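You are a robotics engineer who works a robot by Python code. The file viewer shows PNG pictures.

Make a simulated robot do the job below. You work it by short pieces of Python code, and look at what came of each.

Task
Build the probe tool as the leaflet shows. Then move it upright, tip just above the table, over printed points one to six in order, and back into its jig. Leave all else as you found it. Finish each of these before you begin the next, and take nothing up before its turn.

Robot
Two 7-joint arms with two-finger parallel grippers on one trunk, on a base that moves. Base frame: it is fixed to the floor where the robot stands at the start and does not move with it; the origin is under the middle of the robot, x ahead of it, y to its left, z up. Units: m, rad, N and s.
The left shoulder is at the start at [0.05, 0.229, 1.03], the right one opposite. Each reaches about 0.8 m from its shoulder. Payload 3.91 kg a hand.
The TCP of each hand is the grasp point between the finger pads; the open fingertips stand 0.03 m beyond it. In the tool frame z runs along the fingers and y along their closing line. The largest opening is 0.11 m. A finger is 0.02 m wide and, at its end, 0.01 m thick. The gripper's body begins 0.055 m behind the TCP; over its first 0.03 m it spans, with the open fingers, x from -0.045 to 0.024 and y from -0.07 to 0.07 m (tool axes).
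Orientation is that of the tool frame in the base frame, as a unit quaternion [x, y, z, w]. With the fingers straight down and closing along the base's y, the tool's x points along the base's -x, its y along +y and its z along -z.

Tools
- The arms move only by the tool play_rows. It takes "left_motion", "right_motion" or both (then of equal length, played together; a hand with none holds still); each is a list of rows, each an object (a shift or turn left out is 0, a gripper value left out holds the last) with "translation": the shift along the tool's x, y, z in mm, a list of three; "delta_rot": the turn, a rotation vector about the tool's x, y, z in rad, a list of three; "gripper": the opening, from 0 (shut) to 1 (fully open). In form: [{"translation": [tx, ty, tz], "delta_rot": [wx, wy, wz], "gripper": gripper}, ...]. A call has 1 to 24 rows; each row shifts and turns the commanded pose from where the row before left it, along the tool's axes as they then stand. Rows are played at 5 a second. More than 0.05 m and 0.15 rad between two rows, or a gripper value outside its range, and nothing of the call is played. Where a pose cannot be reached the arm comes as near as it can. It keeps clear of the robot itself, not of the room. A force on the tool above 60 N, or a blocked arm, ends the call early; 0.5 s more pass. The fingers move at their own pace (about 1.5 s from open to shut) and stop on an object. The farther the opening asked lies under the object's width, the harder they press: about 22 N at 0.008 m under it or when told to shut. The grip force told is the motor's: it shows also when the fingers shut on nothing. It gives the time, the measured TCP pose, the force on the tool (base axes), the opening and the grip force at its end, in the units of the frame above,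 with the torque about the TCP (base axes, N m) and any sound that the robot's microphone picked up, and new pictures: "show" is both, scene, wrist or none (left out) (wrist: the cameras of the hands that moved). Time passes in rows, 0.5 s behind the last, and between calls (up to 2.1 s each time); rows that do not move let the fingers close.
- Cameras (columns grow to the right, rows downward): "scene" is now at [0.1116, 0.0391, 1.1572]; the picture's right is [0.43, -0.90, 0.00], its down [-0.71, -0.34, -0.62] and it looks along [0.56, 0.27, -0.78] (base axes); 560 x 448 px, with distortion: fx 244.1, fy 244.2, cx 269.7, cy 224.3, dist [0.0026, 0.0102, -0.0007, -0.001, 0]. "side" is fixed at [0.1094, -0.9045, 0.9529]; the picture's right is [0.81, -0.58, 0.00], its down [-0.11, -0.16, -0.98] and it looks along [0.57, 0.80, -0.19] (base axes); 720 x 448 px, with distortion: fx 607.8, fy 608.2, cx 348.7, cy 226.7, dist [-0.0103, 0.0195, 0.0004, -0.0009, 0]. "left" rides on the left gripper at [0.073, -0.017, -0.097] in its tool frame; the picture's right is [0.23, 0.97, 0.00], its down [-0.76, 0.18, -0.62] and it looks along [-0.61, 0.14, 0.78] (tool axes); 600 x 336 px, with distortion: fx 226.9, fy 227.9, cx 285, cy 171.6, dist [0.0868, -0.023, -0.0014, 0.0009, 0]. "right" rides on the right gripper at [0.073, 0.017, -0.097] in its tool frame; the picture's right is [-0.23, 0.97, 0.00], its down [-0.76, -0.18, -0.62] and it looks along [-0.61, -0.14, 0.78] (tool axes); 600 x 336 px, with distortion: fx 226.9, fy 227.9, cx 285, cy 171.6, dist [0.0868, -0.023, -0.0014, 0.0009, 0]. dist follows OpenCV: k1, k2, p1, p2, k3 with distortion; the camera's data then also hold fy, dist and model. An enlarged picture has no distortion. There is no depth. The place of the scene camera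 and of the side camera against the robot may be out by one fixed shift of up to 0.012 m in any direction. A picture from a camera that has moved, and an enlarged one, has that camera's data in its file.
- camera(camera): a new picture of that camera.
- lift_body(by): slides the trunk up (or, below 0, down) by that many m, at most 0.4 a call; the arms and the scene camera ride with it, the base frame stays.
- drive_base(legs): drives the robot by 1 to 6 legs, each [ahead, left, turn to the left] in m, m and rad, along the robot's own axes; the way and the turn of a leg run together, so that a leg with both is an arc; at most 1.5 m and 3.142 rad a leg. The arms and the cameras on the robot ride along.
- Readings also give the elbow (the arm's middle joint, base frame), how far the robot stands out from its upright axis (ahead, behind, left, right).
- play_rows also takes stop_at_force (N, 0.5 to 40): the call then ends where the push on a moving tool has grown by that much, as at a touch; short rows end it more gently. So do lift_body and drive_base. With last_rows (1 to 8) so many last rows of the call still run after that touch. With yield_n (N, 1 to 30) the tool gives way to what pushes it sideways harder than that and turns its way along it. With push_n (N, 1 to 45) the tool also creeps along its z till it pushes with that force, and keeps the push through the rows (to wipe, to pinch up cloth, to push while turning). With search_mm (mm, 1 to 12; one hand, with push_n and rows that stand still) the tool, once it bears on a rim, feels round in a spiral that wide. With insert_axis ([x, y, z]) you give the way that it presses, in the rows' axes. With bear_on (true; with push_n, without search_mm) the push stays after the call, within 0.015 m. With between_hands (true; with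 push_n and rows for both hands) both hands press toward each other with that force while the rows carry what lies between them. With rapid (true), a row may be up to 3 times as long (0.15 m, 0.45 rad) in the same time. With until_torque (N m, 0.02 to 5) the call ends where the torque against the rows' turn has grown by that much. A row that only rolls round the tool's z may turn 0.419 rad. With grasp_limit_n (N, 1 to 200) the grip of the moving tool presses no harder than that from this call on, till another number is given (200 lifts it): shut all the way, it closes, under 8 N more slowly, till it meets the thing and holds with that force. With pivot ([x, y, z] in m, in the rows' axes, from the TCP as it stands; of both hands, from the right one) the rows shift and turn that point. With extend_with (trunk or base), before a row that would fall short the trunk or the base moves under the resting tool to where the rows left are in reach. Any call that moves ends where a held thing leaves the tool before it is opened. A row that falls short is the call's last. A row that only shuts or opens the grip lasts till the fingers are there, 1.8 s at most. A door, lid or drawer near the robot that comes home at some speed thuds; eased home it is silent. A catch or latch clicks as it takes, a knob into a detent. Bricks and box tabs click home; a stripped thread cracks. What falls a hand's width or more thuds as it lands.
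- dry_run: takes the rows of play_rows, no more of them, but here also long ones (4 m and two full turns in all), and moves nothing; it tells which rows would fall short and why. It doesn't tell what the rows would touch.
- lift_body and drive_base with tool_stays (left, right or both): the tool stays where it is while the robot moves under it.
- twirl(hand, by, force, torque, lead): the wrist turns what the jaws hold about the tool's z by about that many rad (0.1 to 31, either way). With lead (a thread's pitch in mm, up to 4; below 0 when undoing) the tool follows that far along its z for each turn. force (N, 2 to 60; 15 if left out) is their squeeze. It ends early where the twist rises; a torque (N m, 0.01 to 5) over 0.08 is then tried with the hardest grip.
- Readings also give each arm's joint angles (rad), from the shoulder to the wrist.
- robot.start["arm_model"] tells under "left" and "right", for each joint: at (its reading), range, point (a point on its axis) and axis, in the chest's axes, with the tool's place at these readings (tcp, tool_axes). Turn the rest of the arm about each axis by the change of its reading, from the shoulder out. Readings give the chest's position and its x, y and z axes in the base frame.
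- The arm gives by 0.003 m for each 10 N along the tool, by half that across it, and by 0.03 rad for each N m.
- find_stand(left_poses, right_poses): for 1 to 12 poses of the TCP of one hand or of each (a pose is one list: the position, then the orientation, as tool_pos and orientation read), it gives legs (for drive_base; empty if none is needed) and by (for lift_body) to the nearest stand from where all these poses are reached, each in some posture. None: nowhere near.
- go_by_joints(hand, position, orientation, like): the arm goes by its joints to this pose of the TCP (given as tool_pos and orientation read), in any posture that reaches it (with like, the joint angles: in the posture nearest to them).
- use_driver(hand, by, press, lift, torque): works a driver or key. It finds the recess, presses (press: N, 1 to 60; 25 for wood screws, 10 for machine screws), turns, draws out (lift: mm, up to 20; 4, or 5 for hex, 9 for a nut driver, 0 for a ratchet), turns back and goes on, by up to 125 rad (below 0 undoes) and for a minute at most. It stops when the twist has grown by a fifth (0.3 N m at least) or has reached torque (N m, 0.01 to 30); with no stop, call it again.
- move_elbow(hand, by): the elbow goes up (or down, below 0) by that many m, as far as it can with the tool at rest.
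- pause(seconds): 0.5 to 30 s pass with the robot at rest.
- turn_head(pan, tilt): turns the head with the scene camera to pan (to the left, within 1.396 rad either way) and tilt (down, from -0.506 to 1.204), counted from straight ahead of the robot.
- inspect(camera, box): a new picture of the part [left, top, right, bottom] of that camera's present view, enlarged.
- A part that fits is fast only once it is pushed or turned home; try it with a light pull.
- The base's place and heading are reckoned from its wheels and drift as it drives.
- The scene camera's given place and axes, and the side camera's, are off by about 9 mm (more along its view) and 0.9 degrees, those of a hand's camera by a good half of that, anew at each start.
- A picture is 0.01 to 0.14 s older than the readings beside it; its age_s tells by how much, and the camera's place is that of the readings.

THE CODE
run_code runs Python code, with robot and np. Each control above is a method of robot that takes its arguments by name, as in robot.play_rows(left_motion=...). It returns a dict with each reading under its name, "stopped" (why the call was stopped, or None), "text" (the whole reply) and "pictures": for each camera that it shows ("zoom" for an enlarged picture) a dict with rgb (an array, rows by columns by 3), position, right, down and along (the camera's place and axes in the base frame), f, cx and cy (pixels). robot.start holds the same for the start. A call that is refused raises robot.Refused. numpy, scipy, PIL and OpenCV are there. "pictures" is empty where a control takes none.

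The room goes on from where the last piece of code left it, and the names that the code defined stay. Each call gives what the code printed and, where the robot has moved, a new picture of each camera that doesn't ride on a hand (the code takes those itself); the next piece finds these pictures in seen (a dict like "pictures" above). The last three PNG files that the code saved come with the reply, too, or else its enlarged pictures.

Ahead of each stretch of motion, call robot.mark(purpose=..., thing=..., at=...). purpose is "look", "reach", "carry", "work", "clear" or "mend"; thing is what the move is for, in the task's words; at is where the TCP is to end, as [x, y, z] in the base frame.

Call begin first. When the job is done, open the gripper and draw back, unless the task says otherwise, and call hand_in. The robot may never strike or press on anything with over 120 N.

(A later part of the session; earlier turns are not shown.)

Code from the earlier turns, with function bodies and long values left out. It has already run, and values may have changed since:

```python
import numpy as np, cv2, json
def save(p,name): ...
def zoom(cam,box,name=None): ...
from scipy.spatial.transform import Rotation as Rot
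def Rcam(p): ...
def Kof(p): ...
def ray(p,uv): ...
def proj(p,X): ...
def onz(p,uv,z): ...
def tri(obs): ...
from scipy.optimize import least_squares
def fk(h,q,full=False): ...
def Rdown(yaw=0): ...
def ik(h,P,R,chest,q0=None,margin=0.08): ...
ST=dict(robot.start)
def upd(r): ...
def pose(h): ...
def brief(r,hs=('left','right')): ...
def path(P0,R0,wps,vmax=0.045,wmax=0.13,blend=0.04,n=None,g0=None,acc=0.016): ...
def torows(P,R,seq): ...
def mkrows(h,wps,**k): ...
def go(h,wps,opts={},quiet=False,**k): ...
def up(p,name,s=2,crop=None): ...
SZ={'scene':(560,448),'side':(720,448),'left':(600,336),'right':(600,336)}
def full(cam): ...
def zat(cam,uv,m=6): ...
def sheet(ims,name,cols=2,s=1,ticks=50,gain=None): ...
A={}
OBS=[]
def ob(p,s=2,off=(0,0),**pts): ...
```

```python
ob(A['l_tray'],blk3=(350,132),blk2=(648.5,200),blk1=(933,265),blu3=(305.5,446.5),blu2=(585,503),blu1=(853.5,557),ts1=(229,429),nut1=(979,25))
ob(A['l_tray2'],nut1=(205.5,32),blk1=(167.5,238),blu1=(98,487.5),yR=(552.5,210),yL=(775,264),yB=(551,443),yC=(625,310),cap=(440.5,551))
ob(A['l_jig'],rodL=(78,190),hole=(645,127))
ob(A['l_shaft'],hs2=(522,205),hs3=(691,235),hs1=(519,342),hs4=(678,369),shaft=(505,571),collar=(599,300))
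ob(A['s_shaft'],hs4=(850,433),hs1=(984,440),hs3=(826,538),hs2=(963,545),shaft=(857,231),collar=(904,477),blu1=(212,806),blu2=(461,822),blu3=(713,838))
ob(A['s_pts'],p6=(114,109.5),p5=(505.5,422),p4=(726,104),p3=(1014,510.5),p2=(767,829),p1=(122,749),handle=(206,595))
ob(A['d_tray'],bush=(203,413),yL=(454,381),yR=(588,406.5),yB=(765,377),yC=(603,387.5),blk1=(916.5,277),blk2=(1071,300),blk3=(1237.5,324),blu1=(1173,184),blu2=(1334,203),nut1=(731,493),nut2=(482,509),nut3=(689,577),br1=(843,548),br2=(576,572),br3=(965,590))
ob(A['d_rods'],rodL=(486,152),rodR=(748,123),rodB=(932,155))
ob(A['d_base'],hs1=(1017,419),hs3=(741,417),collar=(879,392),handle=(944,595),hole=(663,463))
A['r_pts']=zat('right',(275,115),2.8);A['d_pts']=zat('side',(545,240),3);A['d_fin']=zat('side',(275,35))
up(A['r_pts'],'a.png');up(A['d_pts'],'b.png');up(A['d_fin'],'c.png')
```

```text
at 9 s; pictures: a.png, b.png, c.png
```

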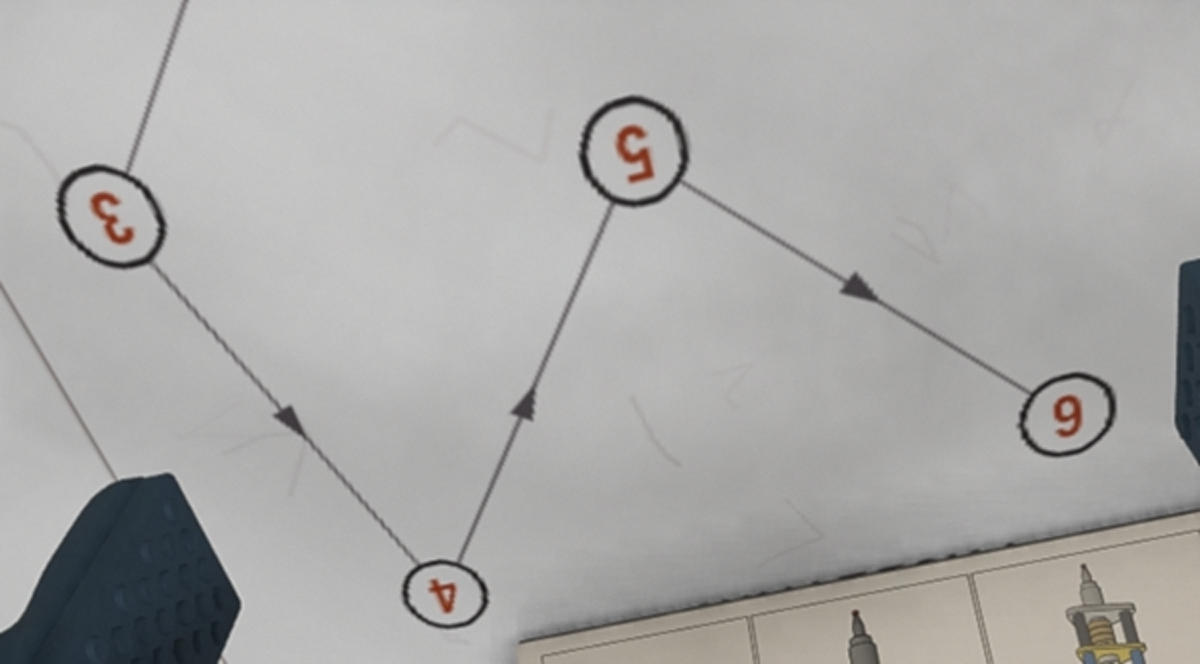

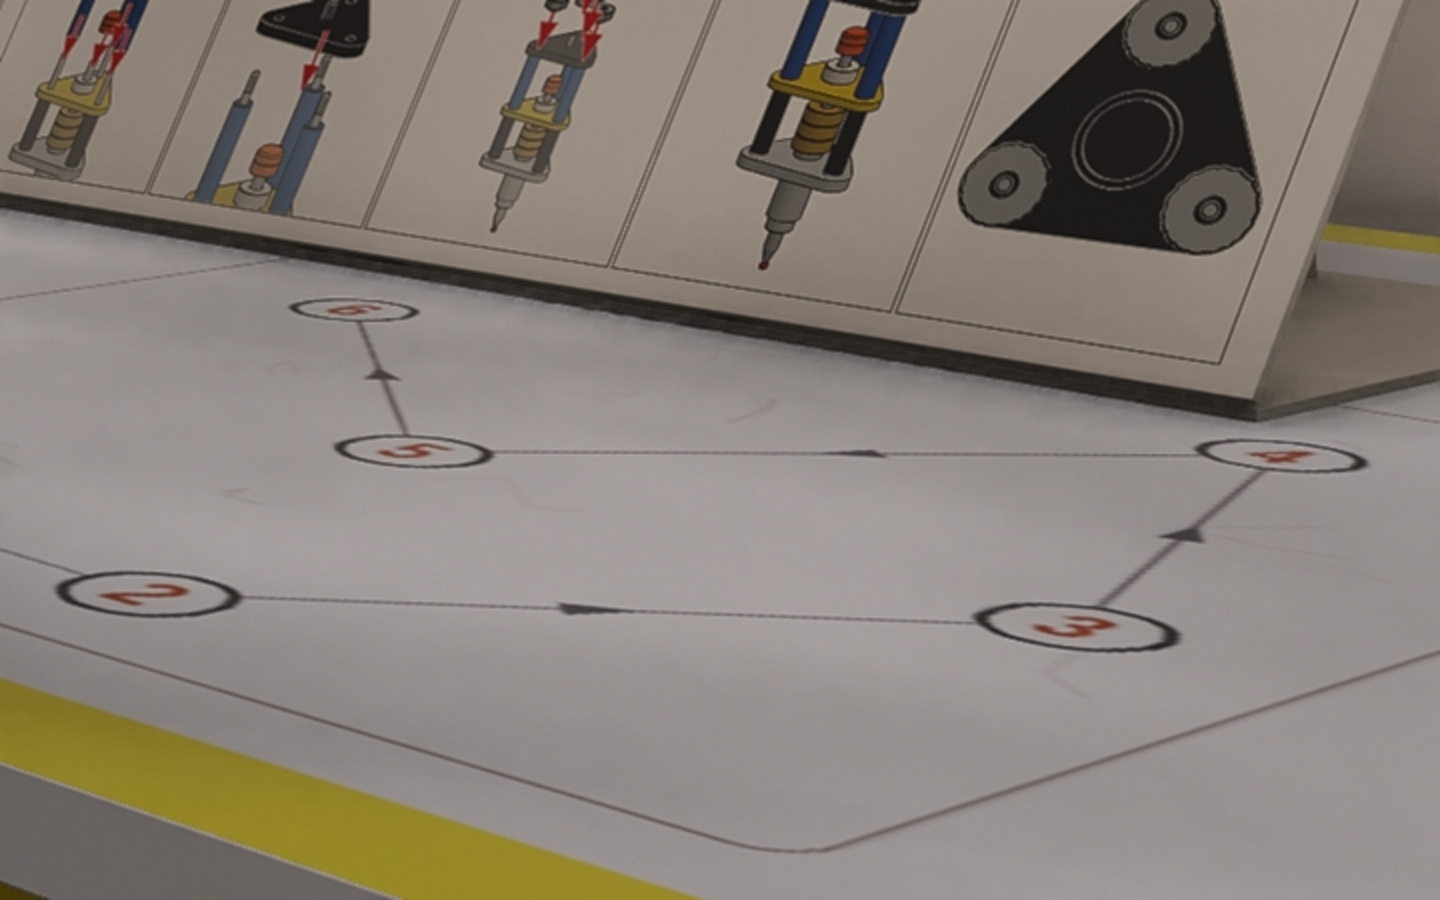

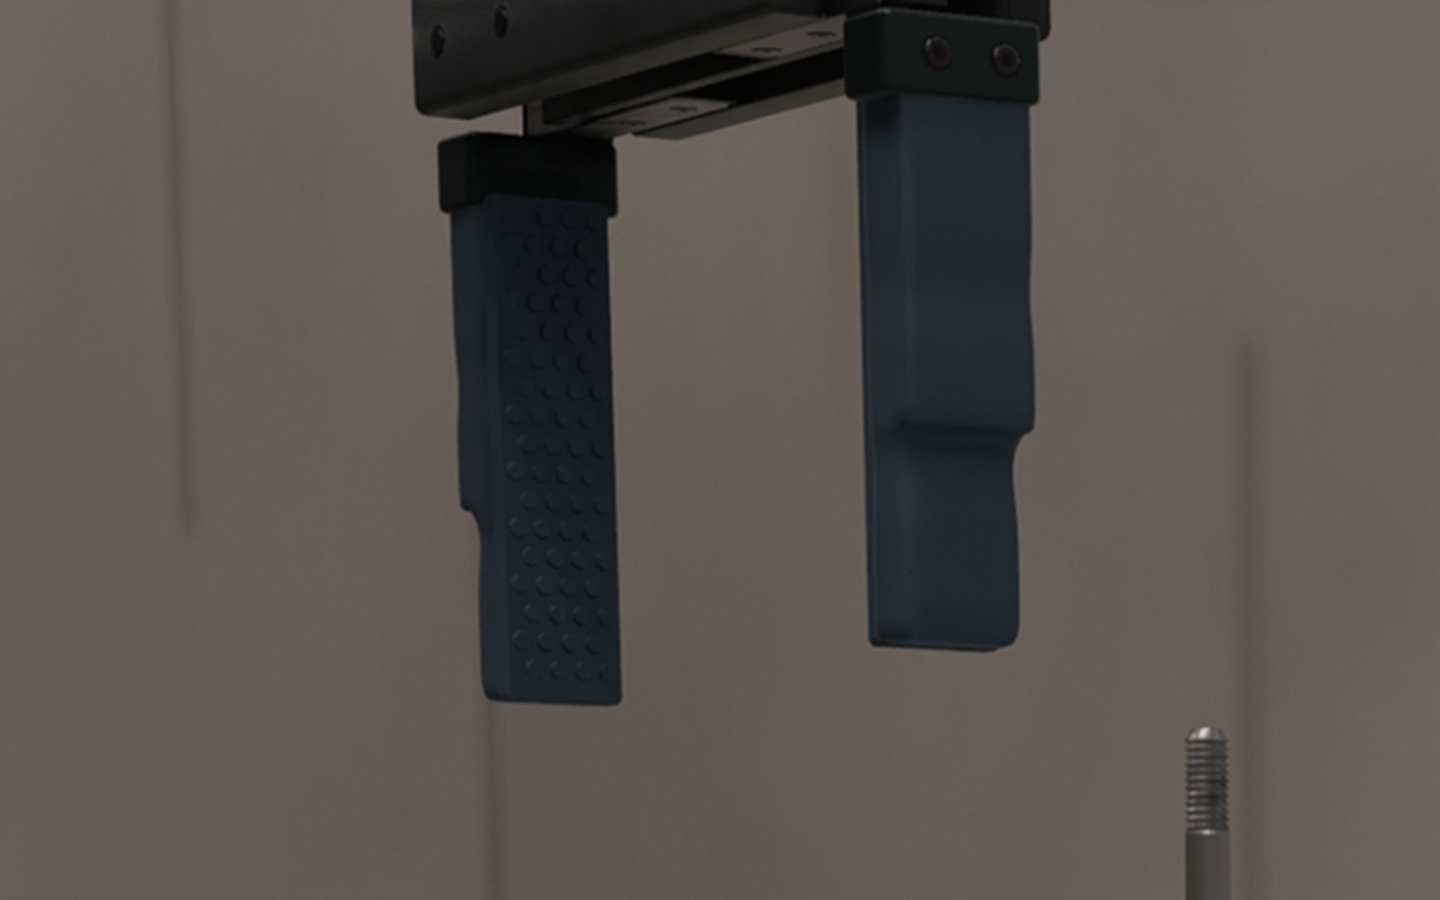

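```python
ob(A['r_pts'],p3=(111,216),p4=(445.5,594),p5=(634,151),p6=(1067,414))
ob(A['d_pts'],p2=(149,594),p3=(1078,627),p4=(1281,456),p5=(414,451.5),p6=(354,310))
ob(A['d_fin'],rodL=(1206,727))
A['l_f1']=zat('left',(185,125));A['l_f2']=zat('left',(385,160));A['l_s1']=zat('left',(176,222),4.5);A['l_s2']=zat('left',(437,258),4.5)
A['s_lg']=zat('scene',(172,175));A['s_rg']=zat('scene',(465,200),4.5)
A['r_f1']=zat('right',(190,160));A['r_f2']=zat('right',(395,120));A['r_s1']=zat('right',(142,266),4.5);A['r_s2']=zat('right',(424,228),4.5)
print(sheet([A['l_f1'],A['l_f2'],A['l_s1'],A['l_s2']],'a.png',gain=0.6))
print(sheet([A['r_f1'],A['r_f2'],A['r_s1'],A['r_s2']],'b.png',gain=0.6))
print(sheet([A['s_lg'],A['s_rg']],'c.png',gain=0.6,s=1.4))
```

```text
(600, 332)
(600, 332)
(784, 623)
at 9 s; pictures: a.png, b.png, c.png
```

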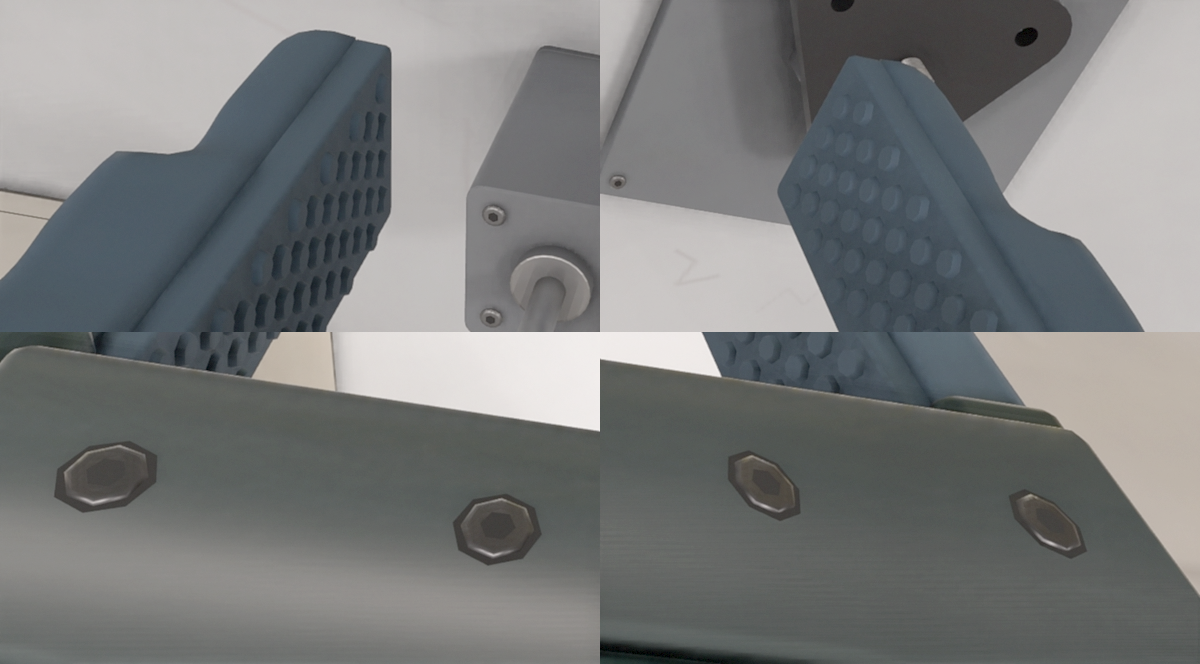

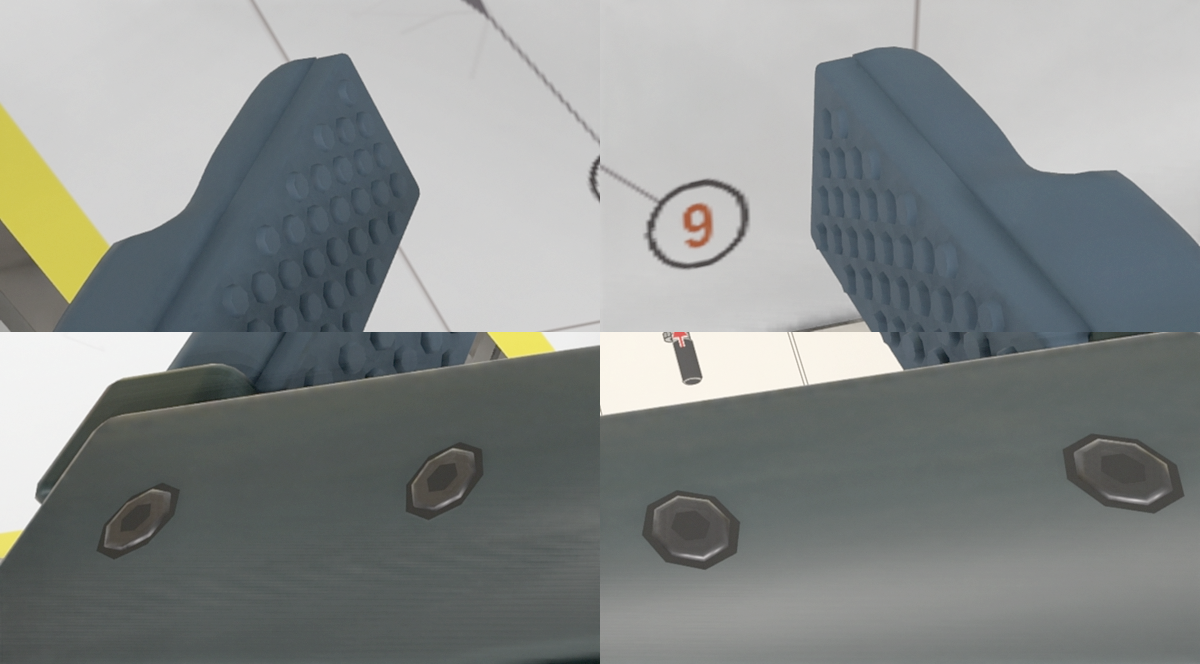

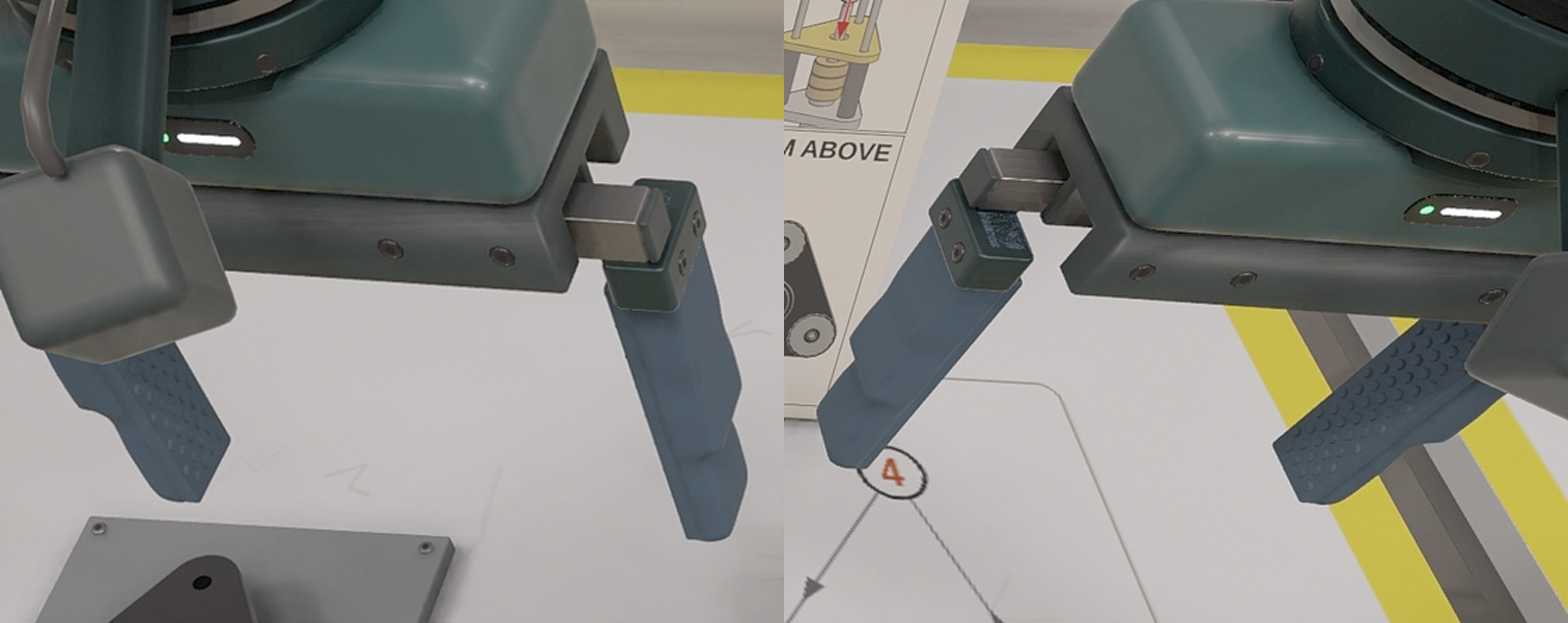

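```python
STN=[]
def station():
    d={h:(pose(h)[0],pose(h)[1],ST[h+'_grip_width']) for h in ('left','right')}
    if not STN or any(np.abs(d[h][0]-STN[-1][h][0]).max()>0 or abs(d[h][2]-STN[-1][h][2])>2e-4 or np.abs(d[h][1]-STN[-1][h][1]).max()>0 for h in d): STN.append(d)
    return len(STN)-1
s0=station()
for a in A.values(): a['st']=s0
_zat=zat
def zat(cam,uv,m=6):
    p=_zat(cam,uv,m);p['st']=station();return p
ob(A['l_f1'],1,L_Pnm=(390.5,46),L_Pfm=(391,213)); ob(A['l_f2'],1,(600,0),L_Pnp=(851,55),L_Pfp=(777,191),kR=(842,3),kL=(1026,36.5),ts2=(617,182))
ob(A['l_s1'],1,(0,332),L_Som=(106,476),L_Sim=(497,529)); ob(A['l_s2'],1,(600,332),L_Sip=(764,485),L_Sop=(1047,524))
ob(A['r_f1'],1,R_Pnm=(346,52),R_Pfm=(421,191)); ob(A['r_f2'],1,(600,0),R_Pnp=(816,64),R_Pfp=(811,237),p6=(697.5,224))
ob(A['r_s1'],1,(0,332),R_Som=(138,521),R_Sim=(444,481)); ob(A['r_s2'],1,(600,332),R_Sip=(691,530),R_Sop=(1123,473))
ob(A['s_lg'],1.4,L_Pnp=(200,502),L_Pfp=(231,440),L_Pnm=(685,539),L_Sim=(390,248),L_Som=(501,256),kB=(202,582),ts2=(426,547))
ob(A['s_rg'],1.4,(784,0),R_Pnm=(1301,502),R_Pfm=(1271,445),R_Sop=(1142,272),R_Sip=(1243,279),R_Sim=(1492,296))
ob(A['d_fin'],2,L_Pnp=(503,702),L_Pfp=(622,705),L_Pnm=(869,645),L_Sop=(437,41),L_Sip=(501,21))
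ob(A['s_lg'],1.4)
OBS[:]=[o for o in OBS if not(o[1]=='kR' and o[0] is A['l_f2'])]
MOUNT={}
for h,k in (('left','l_f1'),('right','r_f1')):
    P,R,_=STN[s0][h]; MOUNT[h]=(R.T@(np.array(A[k]['position'])-P), R.T@Rcam(A[k])); print(MOUNT[h])
def rv(v): return Rot.from_rotvec(v).as_matrix()
CAL={c:np.zeros(6) for c in SZ}; GEO=np.array([0.01,0.0,0.03,0.024,-0.06,0.025,0.042]); PT={}; DST={}
def hpose(st,h,D=None):
    P,R,w=STN[st][h]; d=(DST if D is None else D).get((st,h),np.zeros(6)); return P+d[:3],rv(d[3:])@R,w
def campose(p,C=None,D=None):
    C=CAL if C is None else C;D=DST if D is None else D;c=p['cam'];d=C[c]
    if c in MOUNT:
        P,R,_=hpose(p['st'],c,D); return P+R@(MOUNT[c][0]+d[:3]),R@rv(d[3:])@MOUNT[c][1]
    e=D.get((p['st'],c),np.zeros(6))
    return np.array(p['position'])+d[:3]+e[:3],rv(d[3:]+e[3:])@Rcam(p)
def toolpt(n,w,G):
    s=1 if n[4]=='p' else -1
    if n[2]=='P': return np.array([G[0]*(1 if n[3]=='n' else -1),s*(w/2+G[1]),G[2]])
    return np.array([G[3],s*(G[5] if n[3]=='i' else G[6]),G[4]])
def cproj(p,X,C=None,D=None):
    o,R=campose(p,C,D);x=(np.atleast_2d(X)-o)@R; return x[:,:2]/x[:,2:]*p['f']+[p['cx'],p['cy']]
def cray(p,uv):
    o,R=campose(p);v=R@np.array([(uv[0]-p['cx'])/p['f'],(uv[1]-p['cy'])/p['f'],1]);return o,v/np.linalg.norm(v)
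def conz(p,uv,z):
    o,v=cray(p,uv);return o+v*(z-o[2])/v[2]
def ctri(obs):
    A_=np.zeros((3,3));b=np.zeros(3);rs=[]
    for p,uv in obs:
        o,v=cray(p,uv);M=np.eye(3)-np.outer(v,v);A_+=M;b+=M@o;rs.append((o,M))
    X=np.linalg.solve(A_,b); return X,np.array([np.linalg.norm(M@(X-o)) for o,M in rs])*1000
LEVEL=[['p1','p2','p3','p4','p5','p6'],['blk1','blk2','blk3'],['blu1','blu2','blu3'],['nut1','nut2','nut3'],['br1','br2','br3'],['yL','yR','yB','yC'],['kL','kR','kB'],['hs1','hs2','hs3','hs4'],['ts1','ts2'],['rodL','rodR','rodB']]
def BA(verbose=True):
    global GEO
    names=sorted({o[1] for o in OBS if o[1][1:2]!='_'})
    for n in names:
        oo=[(o[0],o[2]) for o in OBS if o[1]==n]
        if n not in PT: PT[n]=ctri(oo)[0] if len({(o[0]['cam'],o[0]['st']) for o in oo})>1 else conz(*oo[0],0.8)
    keys=set()
    for p,n,uv in OBS:
        if p['cam']!='side': keys.add((p['st'],p['cam']))
        if n[1:2]=='_': keys.add((p['st'],'left' if n[0]=='L' else 'right'))
    keys=sorted(keys);cams=list(SZ)
    x0=np.r_[np.concatenate([CAL[c] for c in cams]),GEO,np.concatenate([DST.get(k,np.zeros(6)) for k in keys]),np.concatenate([PT[n] for n in names])]
    def un(x):
        C={c:x[6*i:6*i+6] for i,c in enumerate(cams)};G=x[24:31];D={k:x[31+6*i:37+6*i] for i,k in enumerate(keys)};o=31+6*len(keys)
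        return C,G,D,{n:x[o+3*i:o+3*i+3] for i,n in enumerate(names)}
    def f(x):
        C,G,D,Q=un(x);r=[];cc={}
        for p,n,uv in OBS:
            if n[1:2]=='_':
                P,R,w=hpose(p['st'],'left' if n[0]=='L' else 'right',D);X=P+R@toolpt(n,w,G);sg=2.0
            else: X=Q[n];sg=0.8
            k=(p['cam'],p['st'])
            if k not in cc: cc[k]=campose(p,C,D)
            o,R=cc[k];xx=(X-o)@R
            r.append((xx[:2]/xx[2]*p['f']+[p['cx'],p['cy']]-uv)/sg)
        for c in cams: r.append(C[c]/(np.array([.004]*3+[.007]*3) if c in MOUNT else np.array([.012]*3+[.015]*3)))
        r.append((G-[0.01,0,0.03,0.024,-0.06,0.025,0.042])/[.0005,.001,.0005,.003,.01,.01,.01])
        for k in keys: r.append(D[k]/(np.array([.0007]*3+[.002]*3)))
        for g in LEVEL:
            z=np.array([Q[n][2] for n in g if n in Q]); r.append((z-z.mean())/0.0002)
        return np.concatenate(r)
    s=least_squares(f,x0,x_scale=0.001,loss='soft_l1',max_nfev=30)
    C,G,D,Q=un(s.x);CAL.update(C);DST.update(D);PT.update(Q);GEO=G
    res=f(s.x)[:2*len(OBS)].reshape(-1,2)
    if verbose:
        print('rms',res.std(),[(o[0]['cam'],o[1],r.round(1)) for o,r in zip(OBS,res) if np.abs(r).max()>1.8])
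        for c in cams: print(c,CAL[c]*1000)
        print('geo',GEO*1000)
        for k in keys[-8:]: print(k,(DST[k]*1000).round(1))
BA()
for n in sorted(PT): print(n,PT[n])
```

```text
(array([ 0.0738, -0.0167, -0.0968]), array([[ 0.2272, -0.7618, -0.6067],
       [ 0.9738,  0.1785,  0.1407],
       [ 0.0011, -0.6227,  0.7824]]))
(array([ 0.0731,  0.0173, -0.0969]), array([[-0.2254, -0.7622, -0.6068],
       [ 0.9743, -0.1764, -0.1404],
       [-0.0001, -0.6228,  0.7824]]))
rms 1.8277851268168634 [('scene', 'hole', array([-3.2, -0.3])), ('scene', 'ts1', array([10.8, 14.8])), ('scene', 'kL', array([-0.4,  5.2])), ('left', 'ts1', array([6.8, 0.4])), ('left', 'hole', array([ 0.1, -4.3])), ('scene', 'shaft', array([4.1, 0.1])), ('side', 'rodL', array([-0.3,  3.8])), ('side', 'rodB', array([ 0.1, 14.4])), ('side', 'hole', array([ 2. , -0.1])), ('side', 'p2', array([0.2, 2.3])), ('side', 'p3', array([-0.5,  2.3])), ('side', 'p6', array([ 0.2, -2.9])), ('side', 'rodL', array([-0.3,  4.5])), ('left', 'ts2', array([ 5.4, 11.3])), ('scene', 'ts2', array([ 1.9, -0.1])), ('side', 'L_Pnp', array([ 0.4, -1.8]))]
scene [-3.0856 -1.1452 11.2669 -0.2747  5.8054 -1.3892]
side [ 7.506   6.6371  5.0543 -4.6     6.2477  0.0714]
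left [-0.7702 -3.4704  1.7991 -3.8395 -1.4921  4.1048]
right [-1.507  -2.1955  5.6054  1.9149 -3.3418 -3.813 ]
geo [  9.6345   0.4758  34.9671  22.9874 -58.4498  25.1147  45.781 ]
(0, 'left') [ 1.6 -0.3 -6.2 -1.1 -0.7 -0.4]
(0, 'right') [ 1.4  2.8 -4.6 -0.8 -1.7  1.2]
(0, 'scene') [-0.1  0.   3.4 -0.1  3.5 -0.9]
blk1 [0.6487 0.1643 0.8473]
blk2 [0.6499 0.1096 0.8473]
blk3 [0.6511 0.0551 0.8474]
blu1 [0.7005 0.1657 0.8607]
blu2 [0.7017 0.1109 0.8608]
blu3 [0.7029 0.0562 0.8607]
br1 [0.6088 0.1147 0.8084]
br2 [0.5599 0.1111 0.8086]
br3 [0.6013 0.0562 0.8085]
bush [0.5732 0.3089 0.8152]
cap [0.7136 0.2795 0.8121]
collar [0.7896 0.0283 0.8806]
handle [ 0.5805 -0.2713  0.8837]
hole [ 0.663  -0.0982  0.8833]
hs1 [0.8054 0.0133 0.8767]
hs2 [0.7747 0.0126 0.8767]
hs3 [0.774  0.0435 0.8766]
hs4 [0.8049 0.0441 0.8767]
kB [0.8049 0.2985 0.8115]
kL [0.7513 0.3282 0.8084]
kR [0.7531 0.2674 0.812 ]
nut1 [0.6133 0.1668 0.812 ]
nut2 [0.569  0.1699 0.8121]
nut3 [0.5598 0.0681 0.8124]
p1 [ 0.5666 -0.27    0.792 ]
p2 [ 0.5613 -0.4582  0.7922]
p3 [ 0.673  -0.5656  0.7921]
p4 [ 0.8308 -0.5127  0.7919]
p5 [ 0.6891 -0.4062  0.792 ]
p6 [ 0.8059 -0.2844  0.7919]
rodB [-1.1046 -2.5823  0.826 ]
rodL [ 0.6456 -0.0698  1.0228]
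rodR [ 0.6464 -0.1288  1.0235]
shaft [0.7928 0.0281 0.9548]
ts1 [0.7336 0.0368 0.7749]
ts2 [0.8595 0.2452 0.7717]
yB [0.6786 0.2899 0.8169]
yC [0.6447 0.2891 0.817 ]
yL [0.6271 0.3181 0.817 ]
yR [0.6283 0.2594 0.8171]
at 9 s; pictures: none, as the robot has not moved
```

```python
A['s_rods']=zat('scene',(277,215));A['l_rodB']=zat('left',(20,95),4);A['s_k']=zat('scene',(148,215));A['l_k']=zat('left',(390,125))
print(sheet([A['s_rods'],A['s_k'],A['l_rodB'],A['l_k']],'a.png',gain=0.7,s=1.3))
```

```text
(780, 578)
at 9 s; pictures: a.png
```

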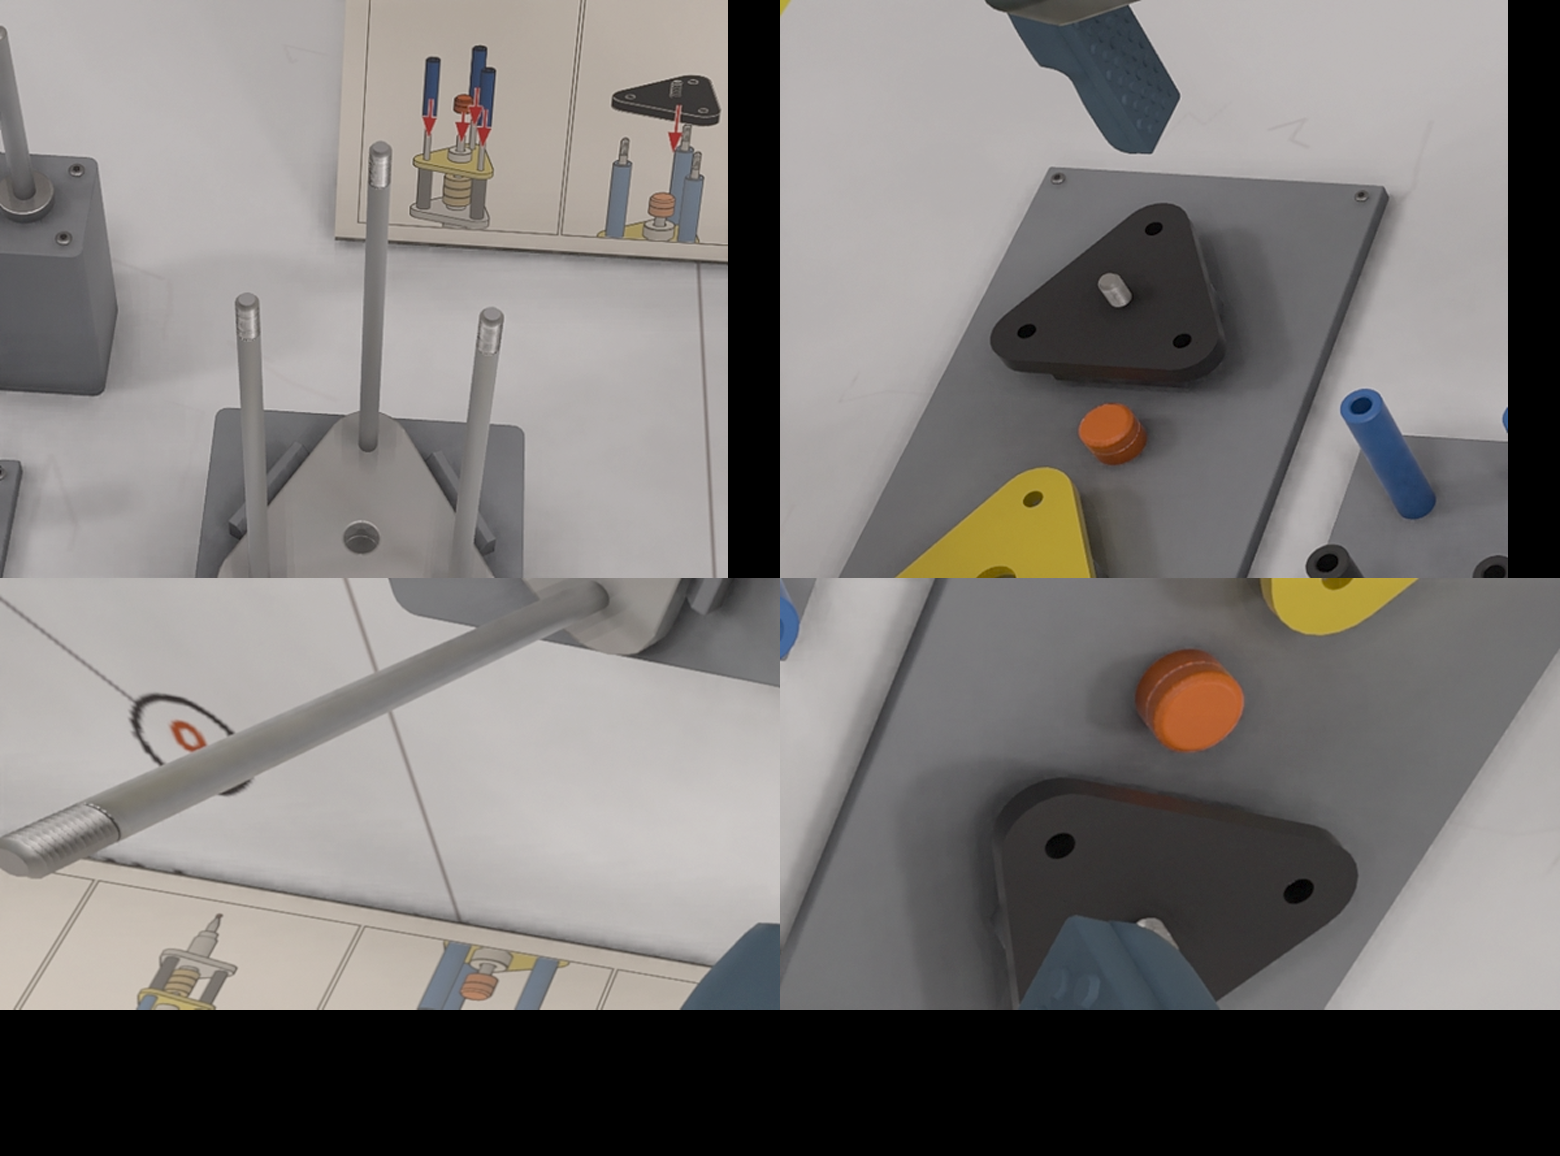

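```python
ob(A['s_rods'],1.3,rodB=(380,147.5),rodL=(246.5,299),rodR=(491.5,314),hole=(361,537))
ob(A['s_k'],1.3,(780,0),kB=(1153.5,228.5),kL=(1026.5,331),kR=(1181.5,341),ts2=(1361.5,195))
ob(A['l_rodB'],1.3,(0,578),rodB=(17,860))
ob(A['l_k'],1.3,(780,578),kR=(1060,845.5),kL=(1298.5,891),cap=(1194.5,711))
import inspect as _i
def BA(verbose=True,iters=12):
    global GEO
    names=sorted({o[1] for o in OBS if o[1][1:2]!='_'})
    for n in names:
        oo=[(o[0],o[2]) for o in OBS if o[1]==n]
        if n not in PT: PT[n]=ctri(oo)[0] if len({(o[0]['cam'],o[0]['st']) for o in oo})>1 else conz(*oo[0],0.8)
    keys=set()
    for p,n,uv in OBS:
        if p['cam']!='side': keys.add((p['st'],p['cam']))
        if n[1:2]=='_': keys.add((p['st'],'left' if n[0]=='L' else 'right'))
    keys=sorted(keys);cams=list(SZ)
    x=np.r_[np.concatenate([CAL[c] for c in cams]),GEO,np.concatenate([DST.get(k,np.zeros(6)) for k in keys]),np.concatenate([PT[n] for n in names])]
    def un(x):
        C={c:x[6*i:6*i+6] for i,c in enumerate(cams)};G=x[24:31];D={k:x[31+6*i:37+6*i] for i,k in enumerate(keys)};o=31+6*len(keys)
        return C,G,D,{n:x[o+3*i:o+3*i+3] for i,n in enumerate(names)}
    def f(x):
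        C,G,D,Q=un(x);r=[];cc={}
        for p,n,uv in OBS:
            if n[1:2]=='_':
                hk=(p['st'],'left' if n[0]=='L' else 'right',0)
                if hk not in cc: cc[hk]=hpose(hk[0],hk[1],D)
                P,R,w=cc[hk];X=P+R@toolpt(n,w,G);sg=2.0
            else: X=Q[n];sg=0.7
            k=(p['cam'],p['st'])
            if k not in cc: cc[k]=campose(p,C,D)
            o,R=cc[k];xx=(X-o)@R
            r.append((xx[:2]/xx[2]*p['f']+[p['cx'],p['cy']]-uv)/sg)
        for c in cams: r.append(C[c]/(np.array([.004]*3+[.007]*3) if c in MOUNT else np.array([.012]*3+[.015]*3)))
        r.append((G-[0.01,0,0.03,0.024,-0.06,0.025,0.042])/[.0005,.001,.002,.003,.01,.01,.01])
        for k in keys: r.append(D[k]/(np.array([.0007]*3+[.002]*3)))
        for g in LEVEL:
            z=np.array([Q[n][2] for n in g if n in Q]); r.append((z-z.mean())/0.0002)
        return np.concatenate(r)
    m=2*len(OBS)
    for it in range(iters):
        r=f(x);J=np.array([(f(x+1e-6*e)-r)/1e-6 for e in np.eye(len(x))]).T
        w=np.ones(len(r))
        if it>0 or iters<6: w[:m]=1/np.sqrt(1+(r[:m]/2)**2)**0.75
        dx=np.linalg.lstsq(J*w[:,None],-r*w,rcond=None)[0];x=x+dx
        if np.abs(dx).max()<2e-5 and it>1: break
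    C,G,D,Q=un(x);CAL.update(C);DST.update(D);PT.update(Q);GEO=G
    res=f(x)[:m].reshape(-1,2)
    if verbose:
        print(it,'rms',res.std(),[(o[0]['cam'],o[0]['st'],o[1],r.round(1)) for o,r in zip(OBS,res) if np.abs(r).max()>1.8])
        for c in cams: print(c,(CAL[c]*1000).round(2))
        print('geo',GEO*1000)
        for k in keys[-8:]: print(k,(DST[k]*1000).round(1))
PT.clear();DST.clear()
for c in CAL: CAL[c]=np.zeros(6)
BA()
for n in sorted(PT): print(n,PT[n])
```

```text
4 rms 0.4663770214238357 [('left', 0, 'hole', array([ 0.9, -2.6])), ('side', 0, 'rodB', array([-0.9,  2.1])), ('side', 0, 'hole', array([ 4. , -0.6]))]
scene [-5.78 -1.53 25.88  0.22 10.24 -3.79]
side [ 5.36  1.55  5.25  1.13 -0.56  2.32]
left [-0.2  -3.49 -2.82 -3.45 -1.4   5.23]
right [-1.01 -2.16  0.97  1.53 -2.34 -4.17]
geo [  9.7183   0.9232  31.4378  23.2666 -62.8522  25.2486  46.0236]
(0, 'left') [-0.1 -0.1 -0.  -1.2  0.2 -1.2]
(0, 'right') [ 0.1  0.1 -0.1 -0.  -0.3  0.7]
(0, 'scene') [-0.  -0.   0.1  0.   0.2 -0.1]
blk1 [0.6467 0.1647 0.8566]
blk2 [0.6478 0.1098 0.8566]
blk3 [0.649  0.0549 0.8566]
blu1 [0.6985 0.1658 0.8705]
blu2 [0.6997 0.1108 0.8705]
blu3 [0.7008 0.056  0.8705]
br1 [0.6071 0.1152 0.817 ]
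br2 [0.558  0.1118 0.8171]
br3 [0.5995 0.0564 0.817 ]
bush [0.5711 0.3098 0.8249]
cap [0.7131 0.2813 0.8193]
collar [0.7877 0.0279 0.8904]
handle [ 0.5788 -0.2731  0.8905]
hole [ 0.6613 -0.0996  0.8917]
hs1 [0.8035 0.0127 0.8865]
hs2 [0.7726 0.0121 0.8865]
hs3 [0.7721 0.0431 0.8864]
hs4 [0.803  0.0437 0.8865]
kB [0.7966 0.2929 0.8287]
kL [0.7449 0.3213 0.8287]
kR [0.7461 0.2625 0.8287]
nut1 [0.6112 0.1673 0.8209]
nut2 [0.5671 0.1708 0.8209]
nut3 [0.5578 0.0685 0.8209]
p1 [ 0.5643 -0.2715  0.7988]
p2 [ 0.5589 -0.4615  0.7988]
p3 [ 0.6706 -0.5689  0.7988]
p4 [ 0.8291 -0.5153  0.7989]
p5 [ 0.6872 -0.4087  0.7988]
p6 [ 0.8046 -0.2862  0.7988]
rodB [ 0.6949 -0.0986  1.0322]
rodL [ 0.6434 -0.0707  1.0325]
rodR [ 0.6446 -0.1294  1.0324]
shaft [0.7882 0.028  0.9676]
ts1 [0.7232 0.0359 0.8086]
ts2 [0.8362 0.2303 0.8086]
yB [0.6764 0.2902 0.8271]
yC [0.6425 0.2895 0.8271]
yL [0.6249 0.3185 0.8271]
yR [0.6261 0.2597 0.8271]
at 9 s; pictures: none, as the robot has not moved
```

```python
EST={h:[hpose(s0,h)[0].copy(),hpose(s0,h)[1].copy()] for h in ('left','right')}; GC={'left':1.0,'right':1.0}
def G_(w): return w/0.11
def fuse(h,P,R,k=0.3):
    Pm,Rm=pose(h);dp=Pm-P;dr=Rot.from_matrix(Rm@R.T).as_rotvec()
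    if np.linalg.norm(dp)>0.003 or np.linalg.norm(dr)>0.012: k=1.0
    EST[h]=[P+k*dp,rv(k*dr)@R];return dp,dr
def reset(h): EST[h]=list(pose(h))
def play(h,seq,opts={},quiet=False,k=0.3):
    rows=torows(*EST[h],seq)
    for i in range(0,len(rows),24):
        r=upd(robot.play_rows(**{h+'_motion':rows[i:i+24]},**opts))
        if r['stopped']: break
    gs=[s[2] for s in seq if s[2] is not None]
    if gs: GC[h]=gs[-1]
    dp,dr=fuse(h,seq[-1][0],seq[-1][1],1.0 if (r['stopped'] or 'push_n' in opts or 'yield_n' in opts) else k)
    if not quiet: print(len(rows),'rows; read-aim mm',(dp*1000).round(1),'mrad',(dr*1000).round(1));brief(r,(h,))
    return r
def plan(h,wps,start=None,**k):
    P,R=EST[h] if start is None else start[:2]
    g0=GC[h] if start is None or start[2] is None else start[2]
    return path(P,R,wps,g0=g0 if any(len(w)>2 and w[2] is not None for w in wps) else None,**k)
def go(h,wps,opts={},quiet=False,kf=0.3,**k): return play(h,plan(h,wps,**k),opts,quiet,kf)
def dry(h,seq): print(robot.dry_run(**{h+'_motion':torows(*EST[h],seq)[:24]})['text'])
def look(cam,X,m=6):
    p=full(cam);p['cam']=cam;p['st']=station();o,R=campose(p)
    q=dict(p,position=o,right=R[:,0],down=R[:,1],along=R[:,2]);uv=proj(q,X)[0]
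    z=zat(cam,uv,m);u=cproj(z,X)[0];c=np.array(z['rgb'].shape[1::-1])/2
    if np.abs(u-c).max()>60: z=zat(cam,uv+(u-c)/m,m)
    return z
def draw(p,pts=[],circ=[],s=2,gain=0.75,col=(255,0,0)):
    im=(255*(p['rgb']/255.)**gain).astype(np.uint8);im=cv2.resize(im,None,fx=s,fy=s,interpolation=cv2.INTER_CUBIC)
    T=lambda X:(cproj(p,X)+0.5)*s-0.5
    for X in pts:
        u=T(X)[0]
        if np.abs(u).max()<1e4: cv2.drawMarker(im,(int(round(u[0])),int(round(u[1]))),col,cv2.MARKER_CROSS,9,1)
    for c in circ:
        X,rad=c[:2];R=c[2] if len(c)>2 else np.eye(3);a=np.linspace(0,2*np.pi,36,endpoint=False)
        for u in T(np.array(X)+rad*(np.outer(np.cos(a),R[:,0])+np.outer(np.sin(a),R[:,1]))):
            if np.abs(u).max()<1e4: cv2.circle(im,(int(round(u[0]*8)),int(round(u[1]*8))),6,col,-1,cv2.LINE_AA,3)
    return im
def pads(h):
    P,R,w=hpose(station(),h);return [P+R@toolpt('L_P'+a+b,w,GEO) for a in 'nf' for b in 'pm']
TIP=0.0314
X=PT['shaft'].copy(); X[:2]=(PT['shaft'][:2]+PT['collar'][:2])/2
tg=np.array([X[0],X[1],X[2]+TIP+0.012])
robot.mark(purpose='reach',thing='probe shaft',at=[X[0],X[1],X[2]+TIP-0.018])
go('left',[(tg+[0,0,0.04],Rdown(),G_(0.035)),(tg,None,G_(0.03))],blend=0.05)
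B={}
B['l']=look('left',PT['shaft'],4);B['l2']=look('left',PT['collar']);B['s']=look('scene',PT['shaft']);B['d']=look('side',PT['shaft']+[0,0,0.01])
pp=[PT[n] for n in ('shaft','collar','hs1','hs2','hs3','hs4')]+pads('left')
sheet([draw(B['l'],pp),draw(B['l2'],pp)],'a.png',cols=1);sheet([draw(B['s'],pp)],'b.png',cols=1);sheet([draw(B['d'],pp)],'c.png',cols=1)
```

```text
7 rows; read-aim mm [-1.2  2.8  0.5] mrad [4. 0. 4.]
t 11.2 stopped: None
  left [0.7868 0.0307 1.0115] yaw 0.2 tilt [-0.  4.] F [-0.4, -0.4, 0.4] T [-0.02, 0.03, -0.01] w 0.0303 g 0.0
   left joints allow a turn about the tool's z of: [3.84, -2.269]
at 11 s; pictures: scene, side, a.png, b.png, c.png
```

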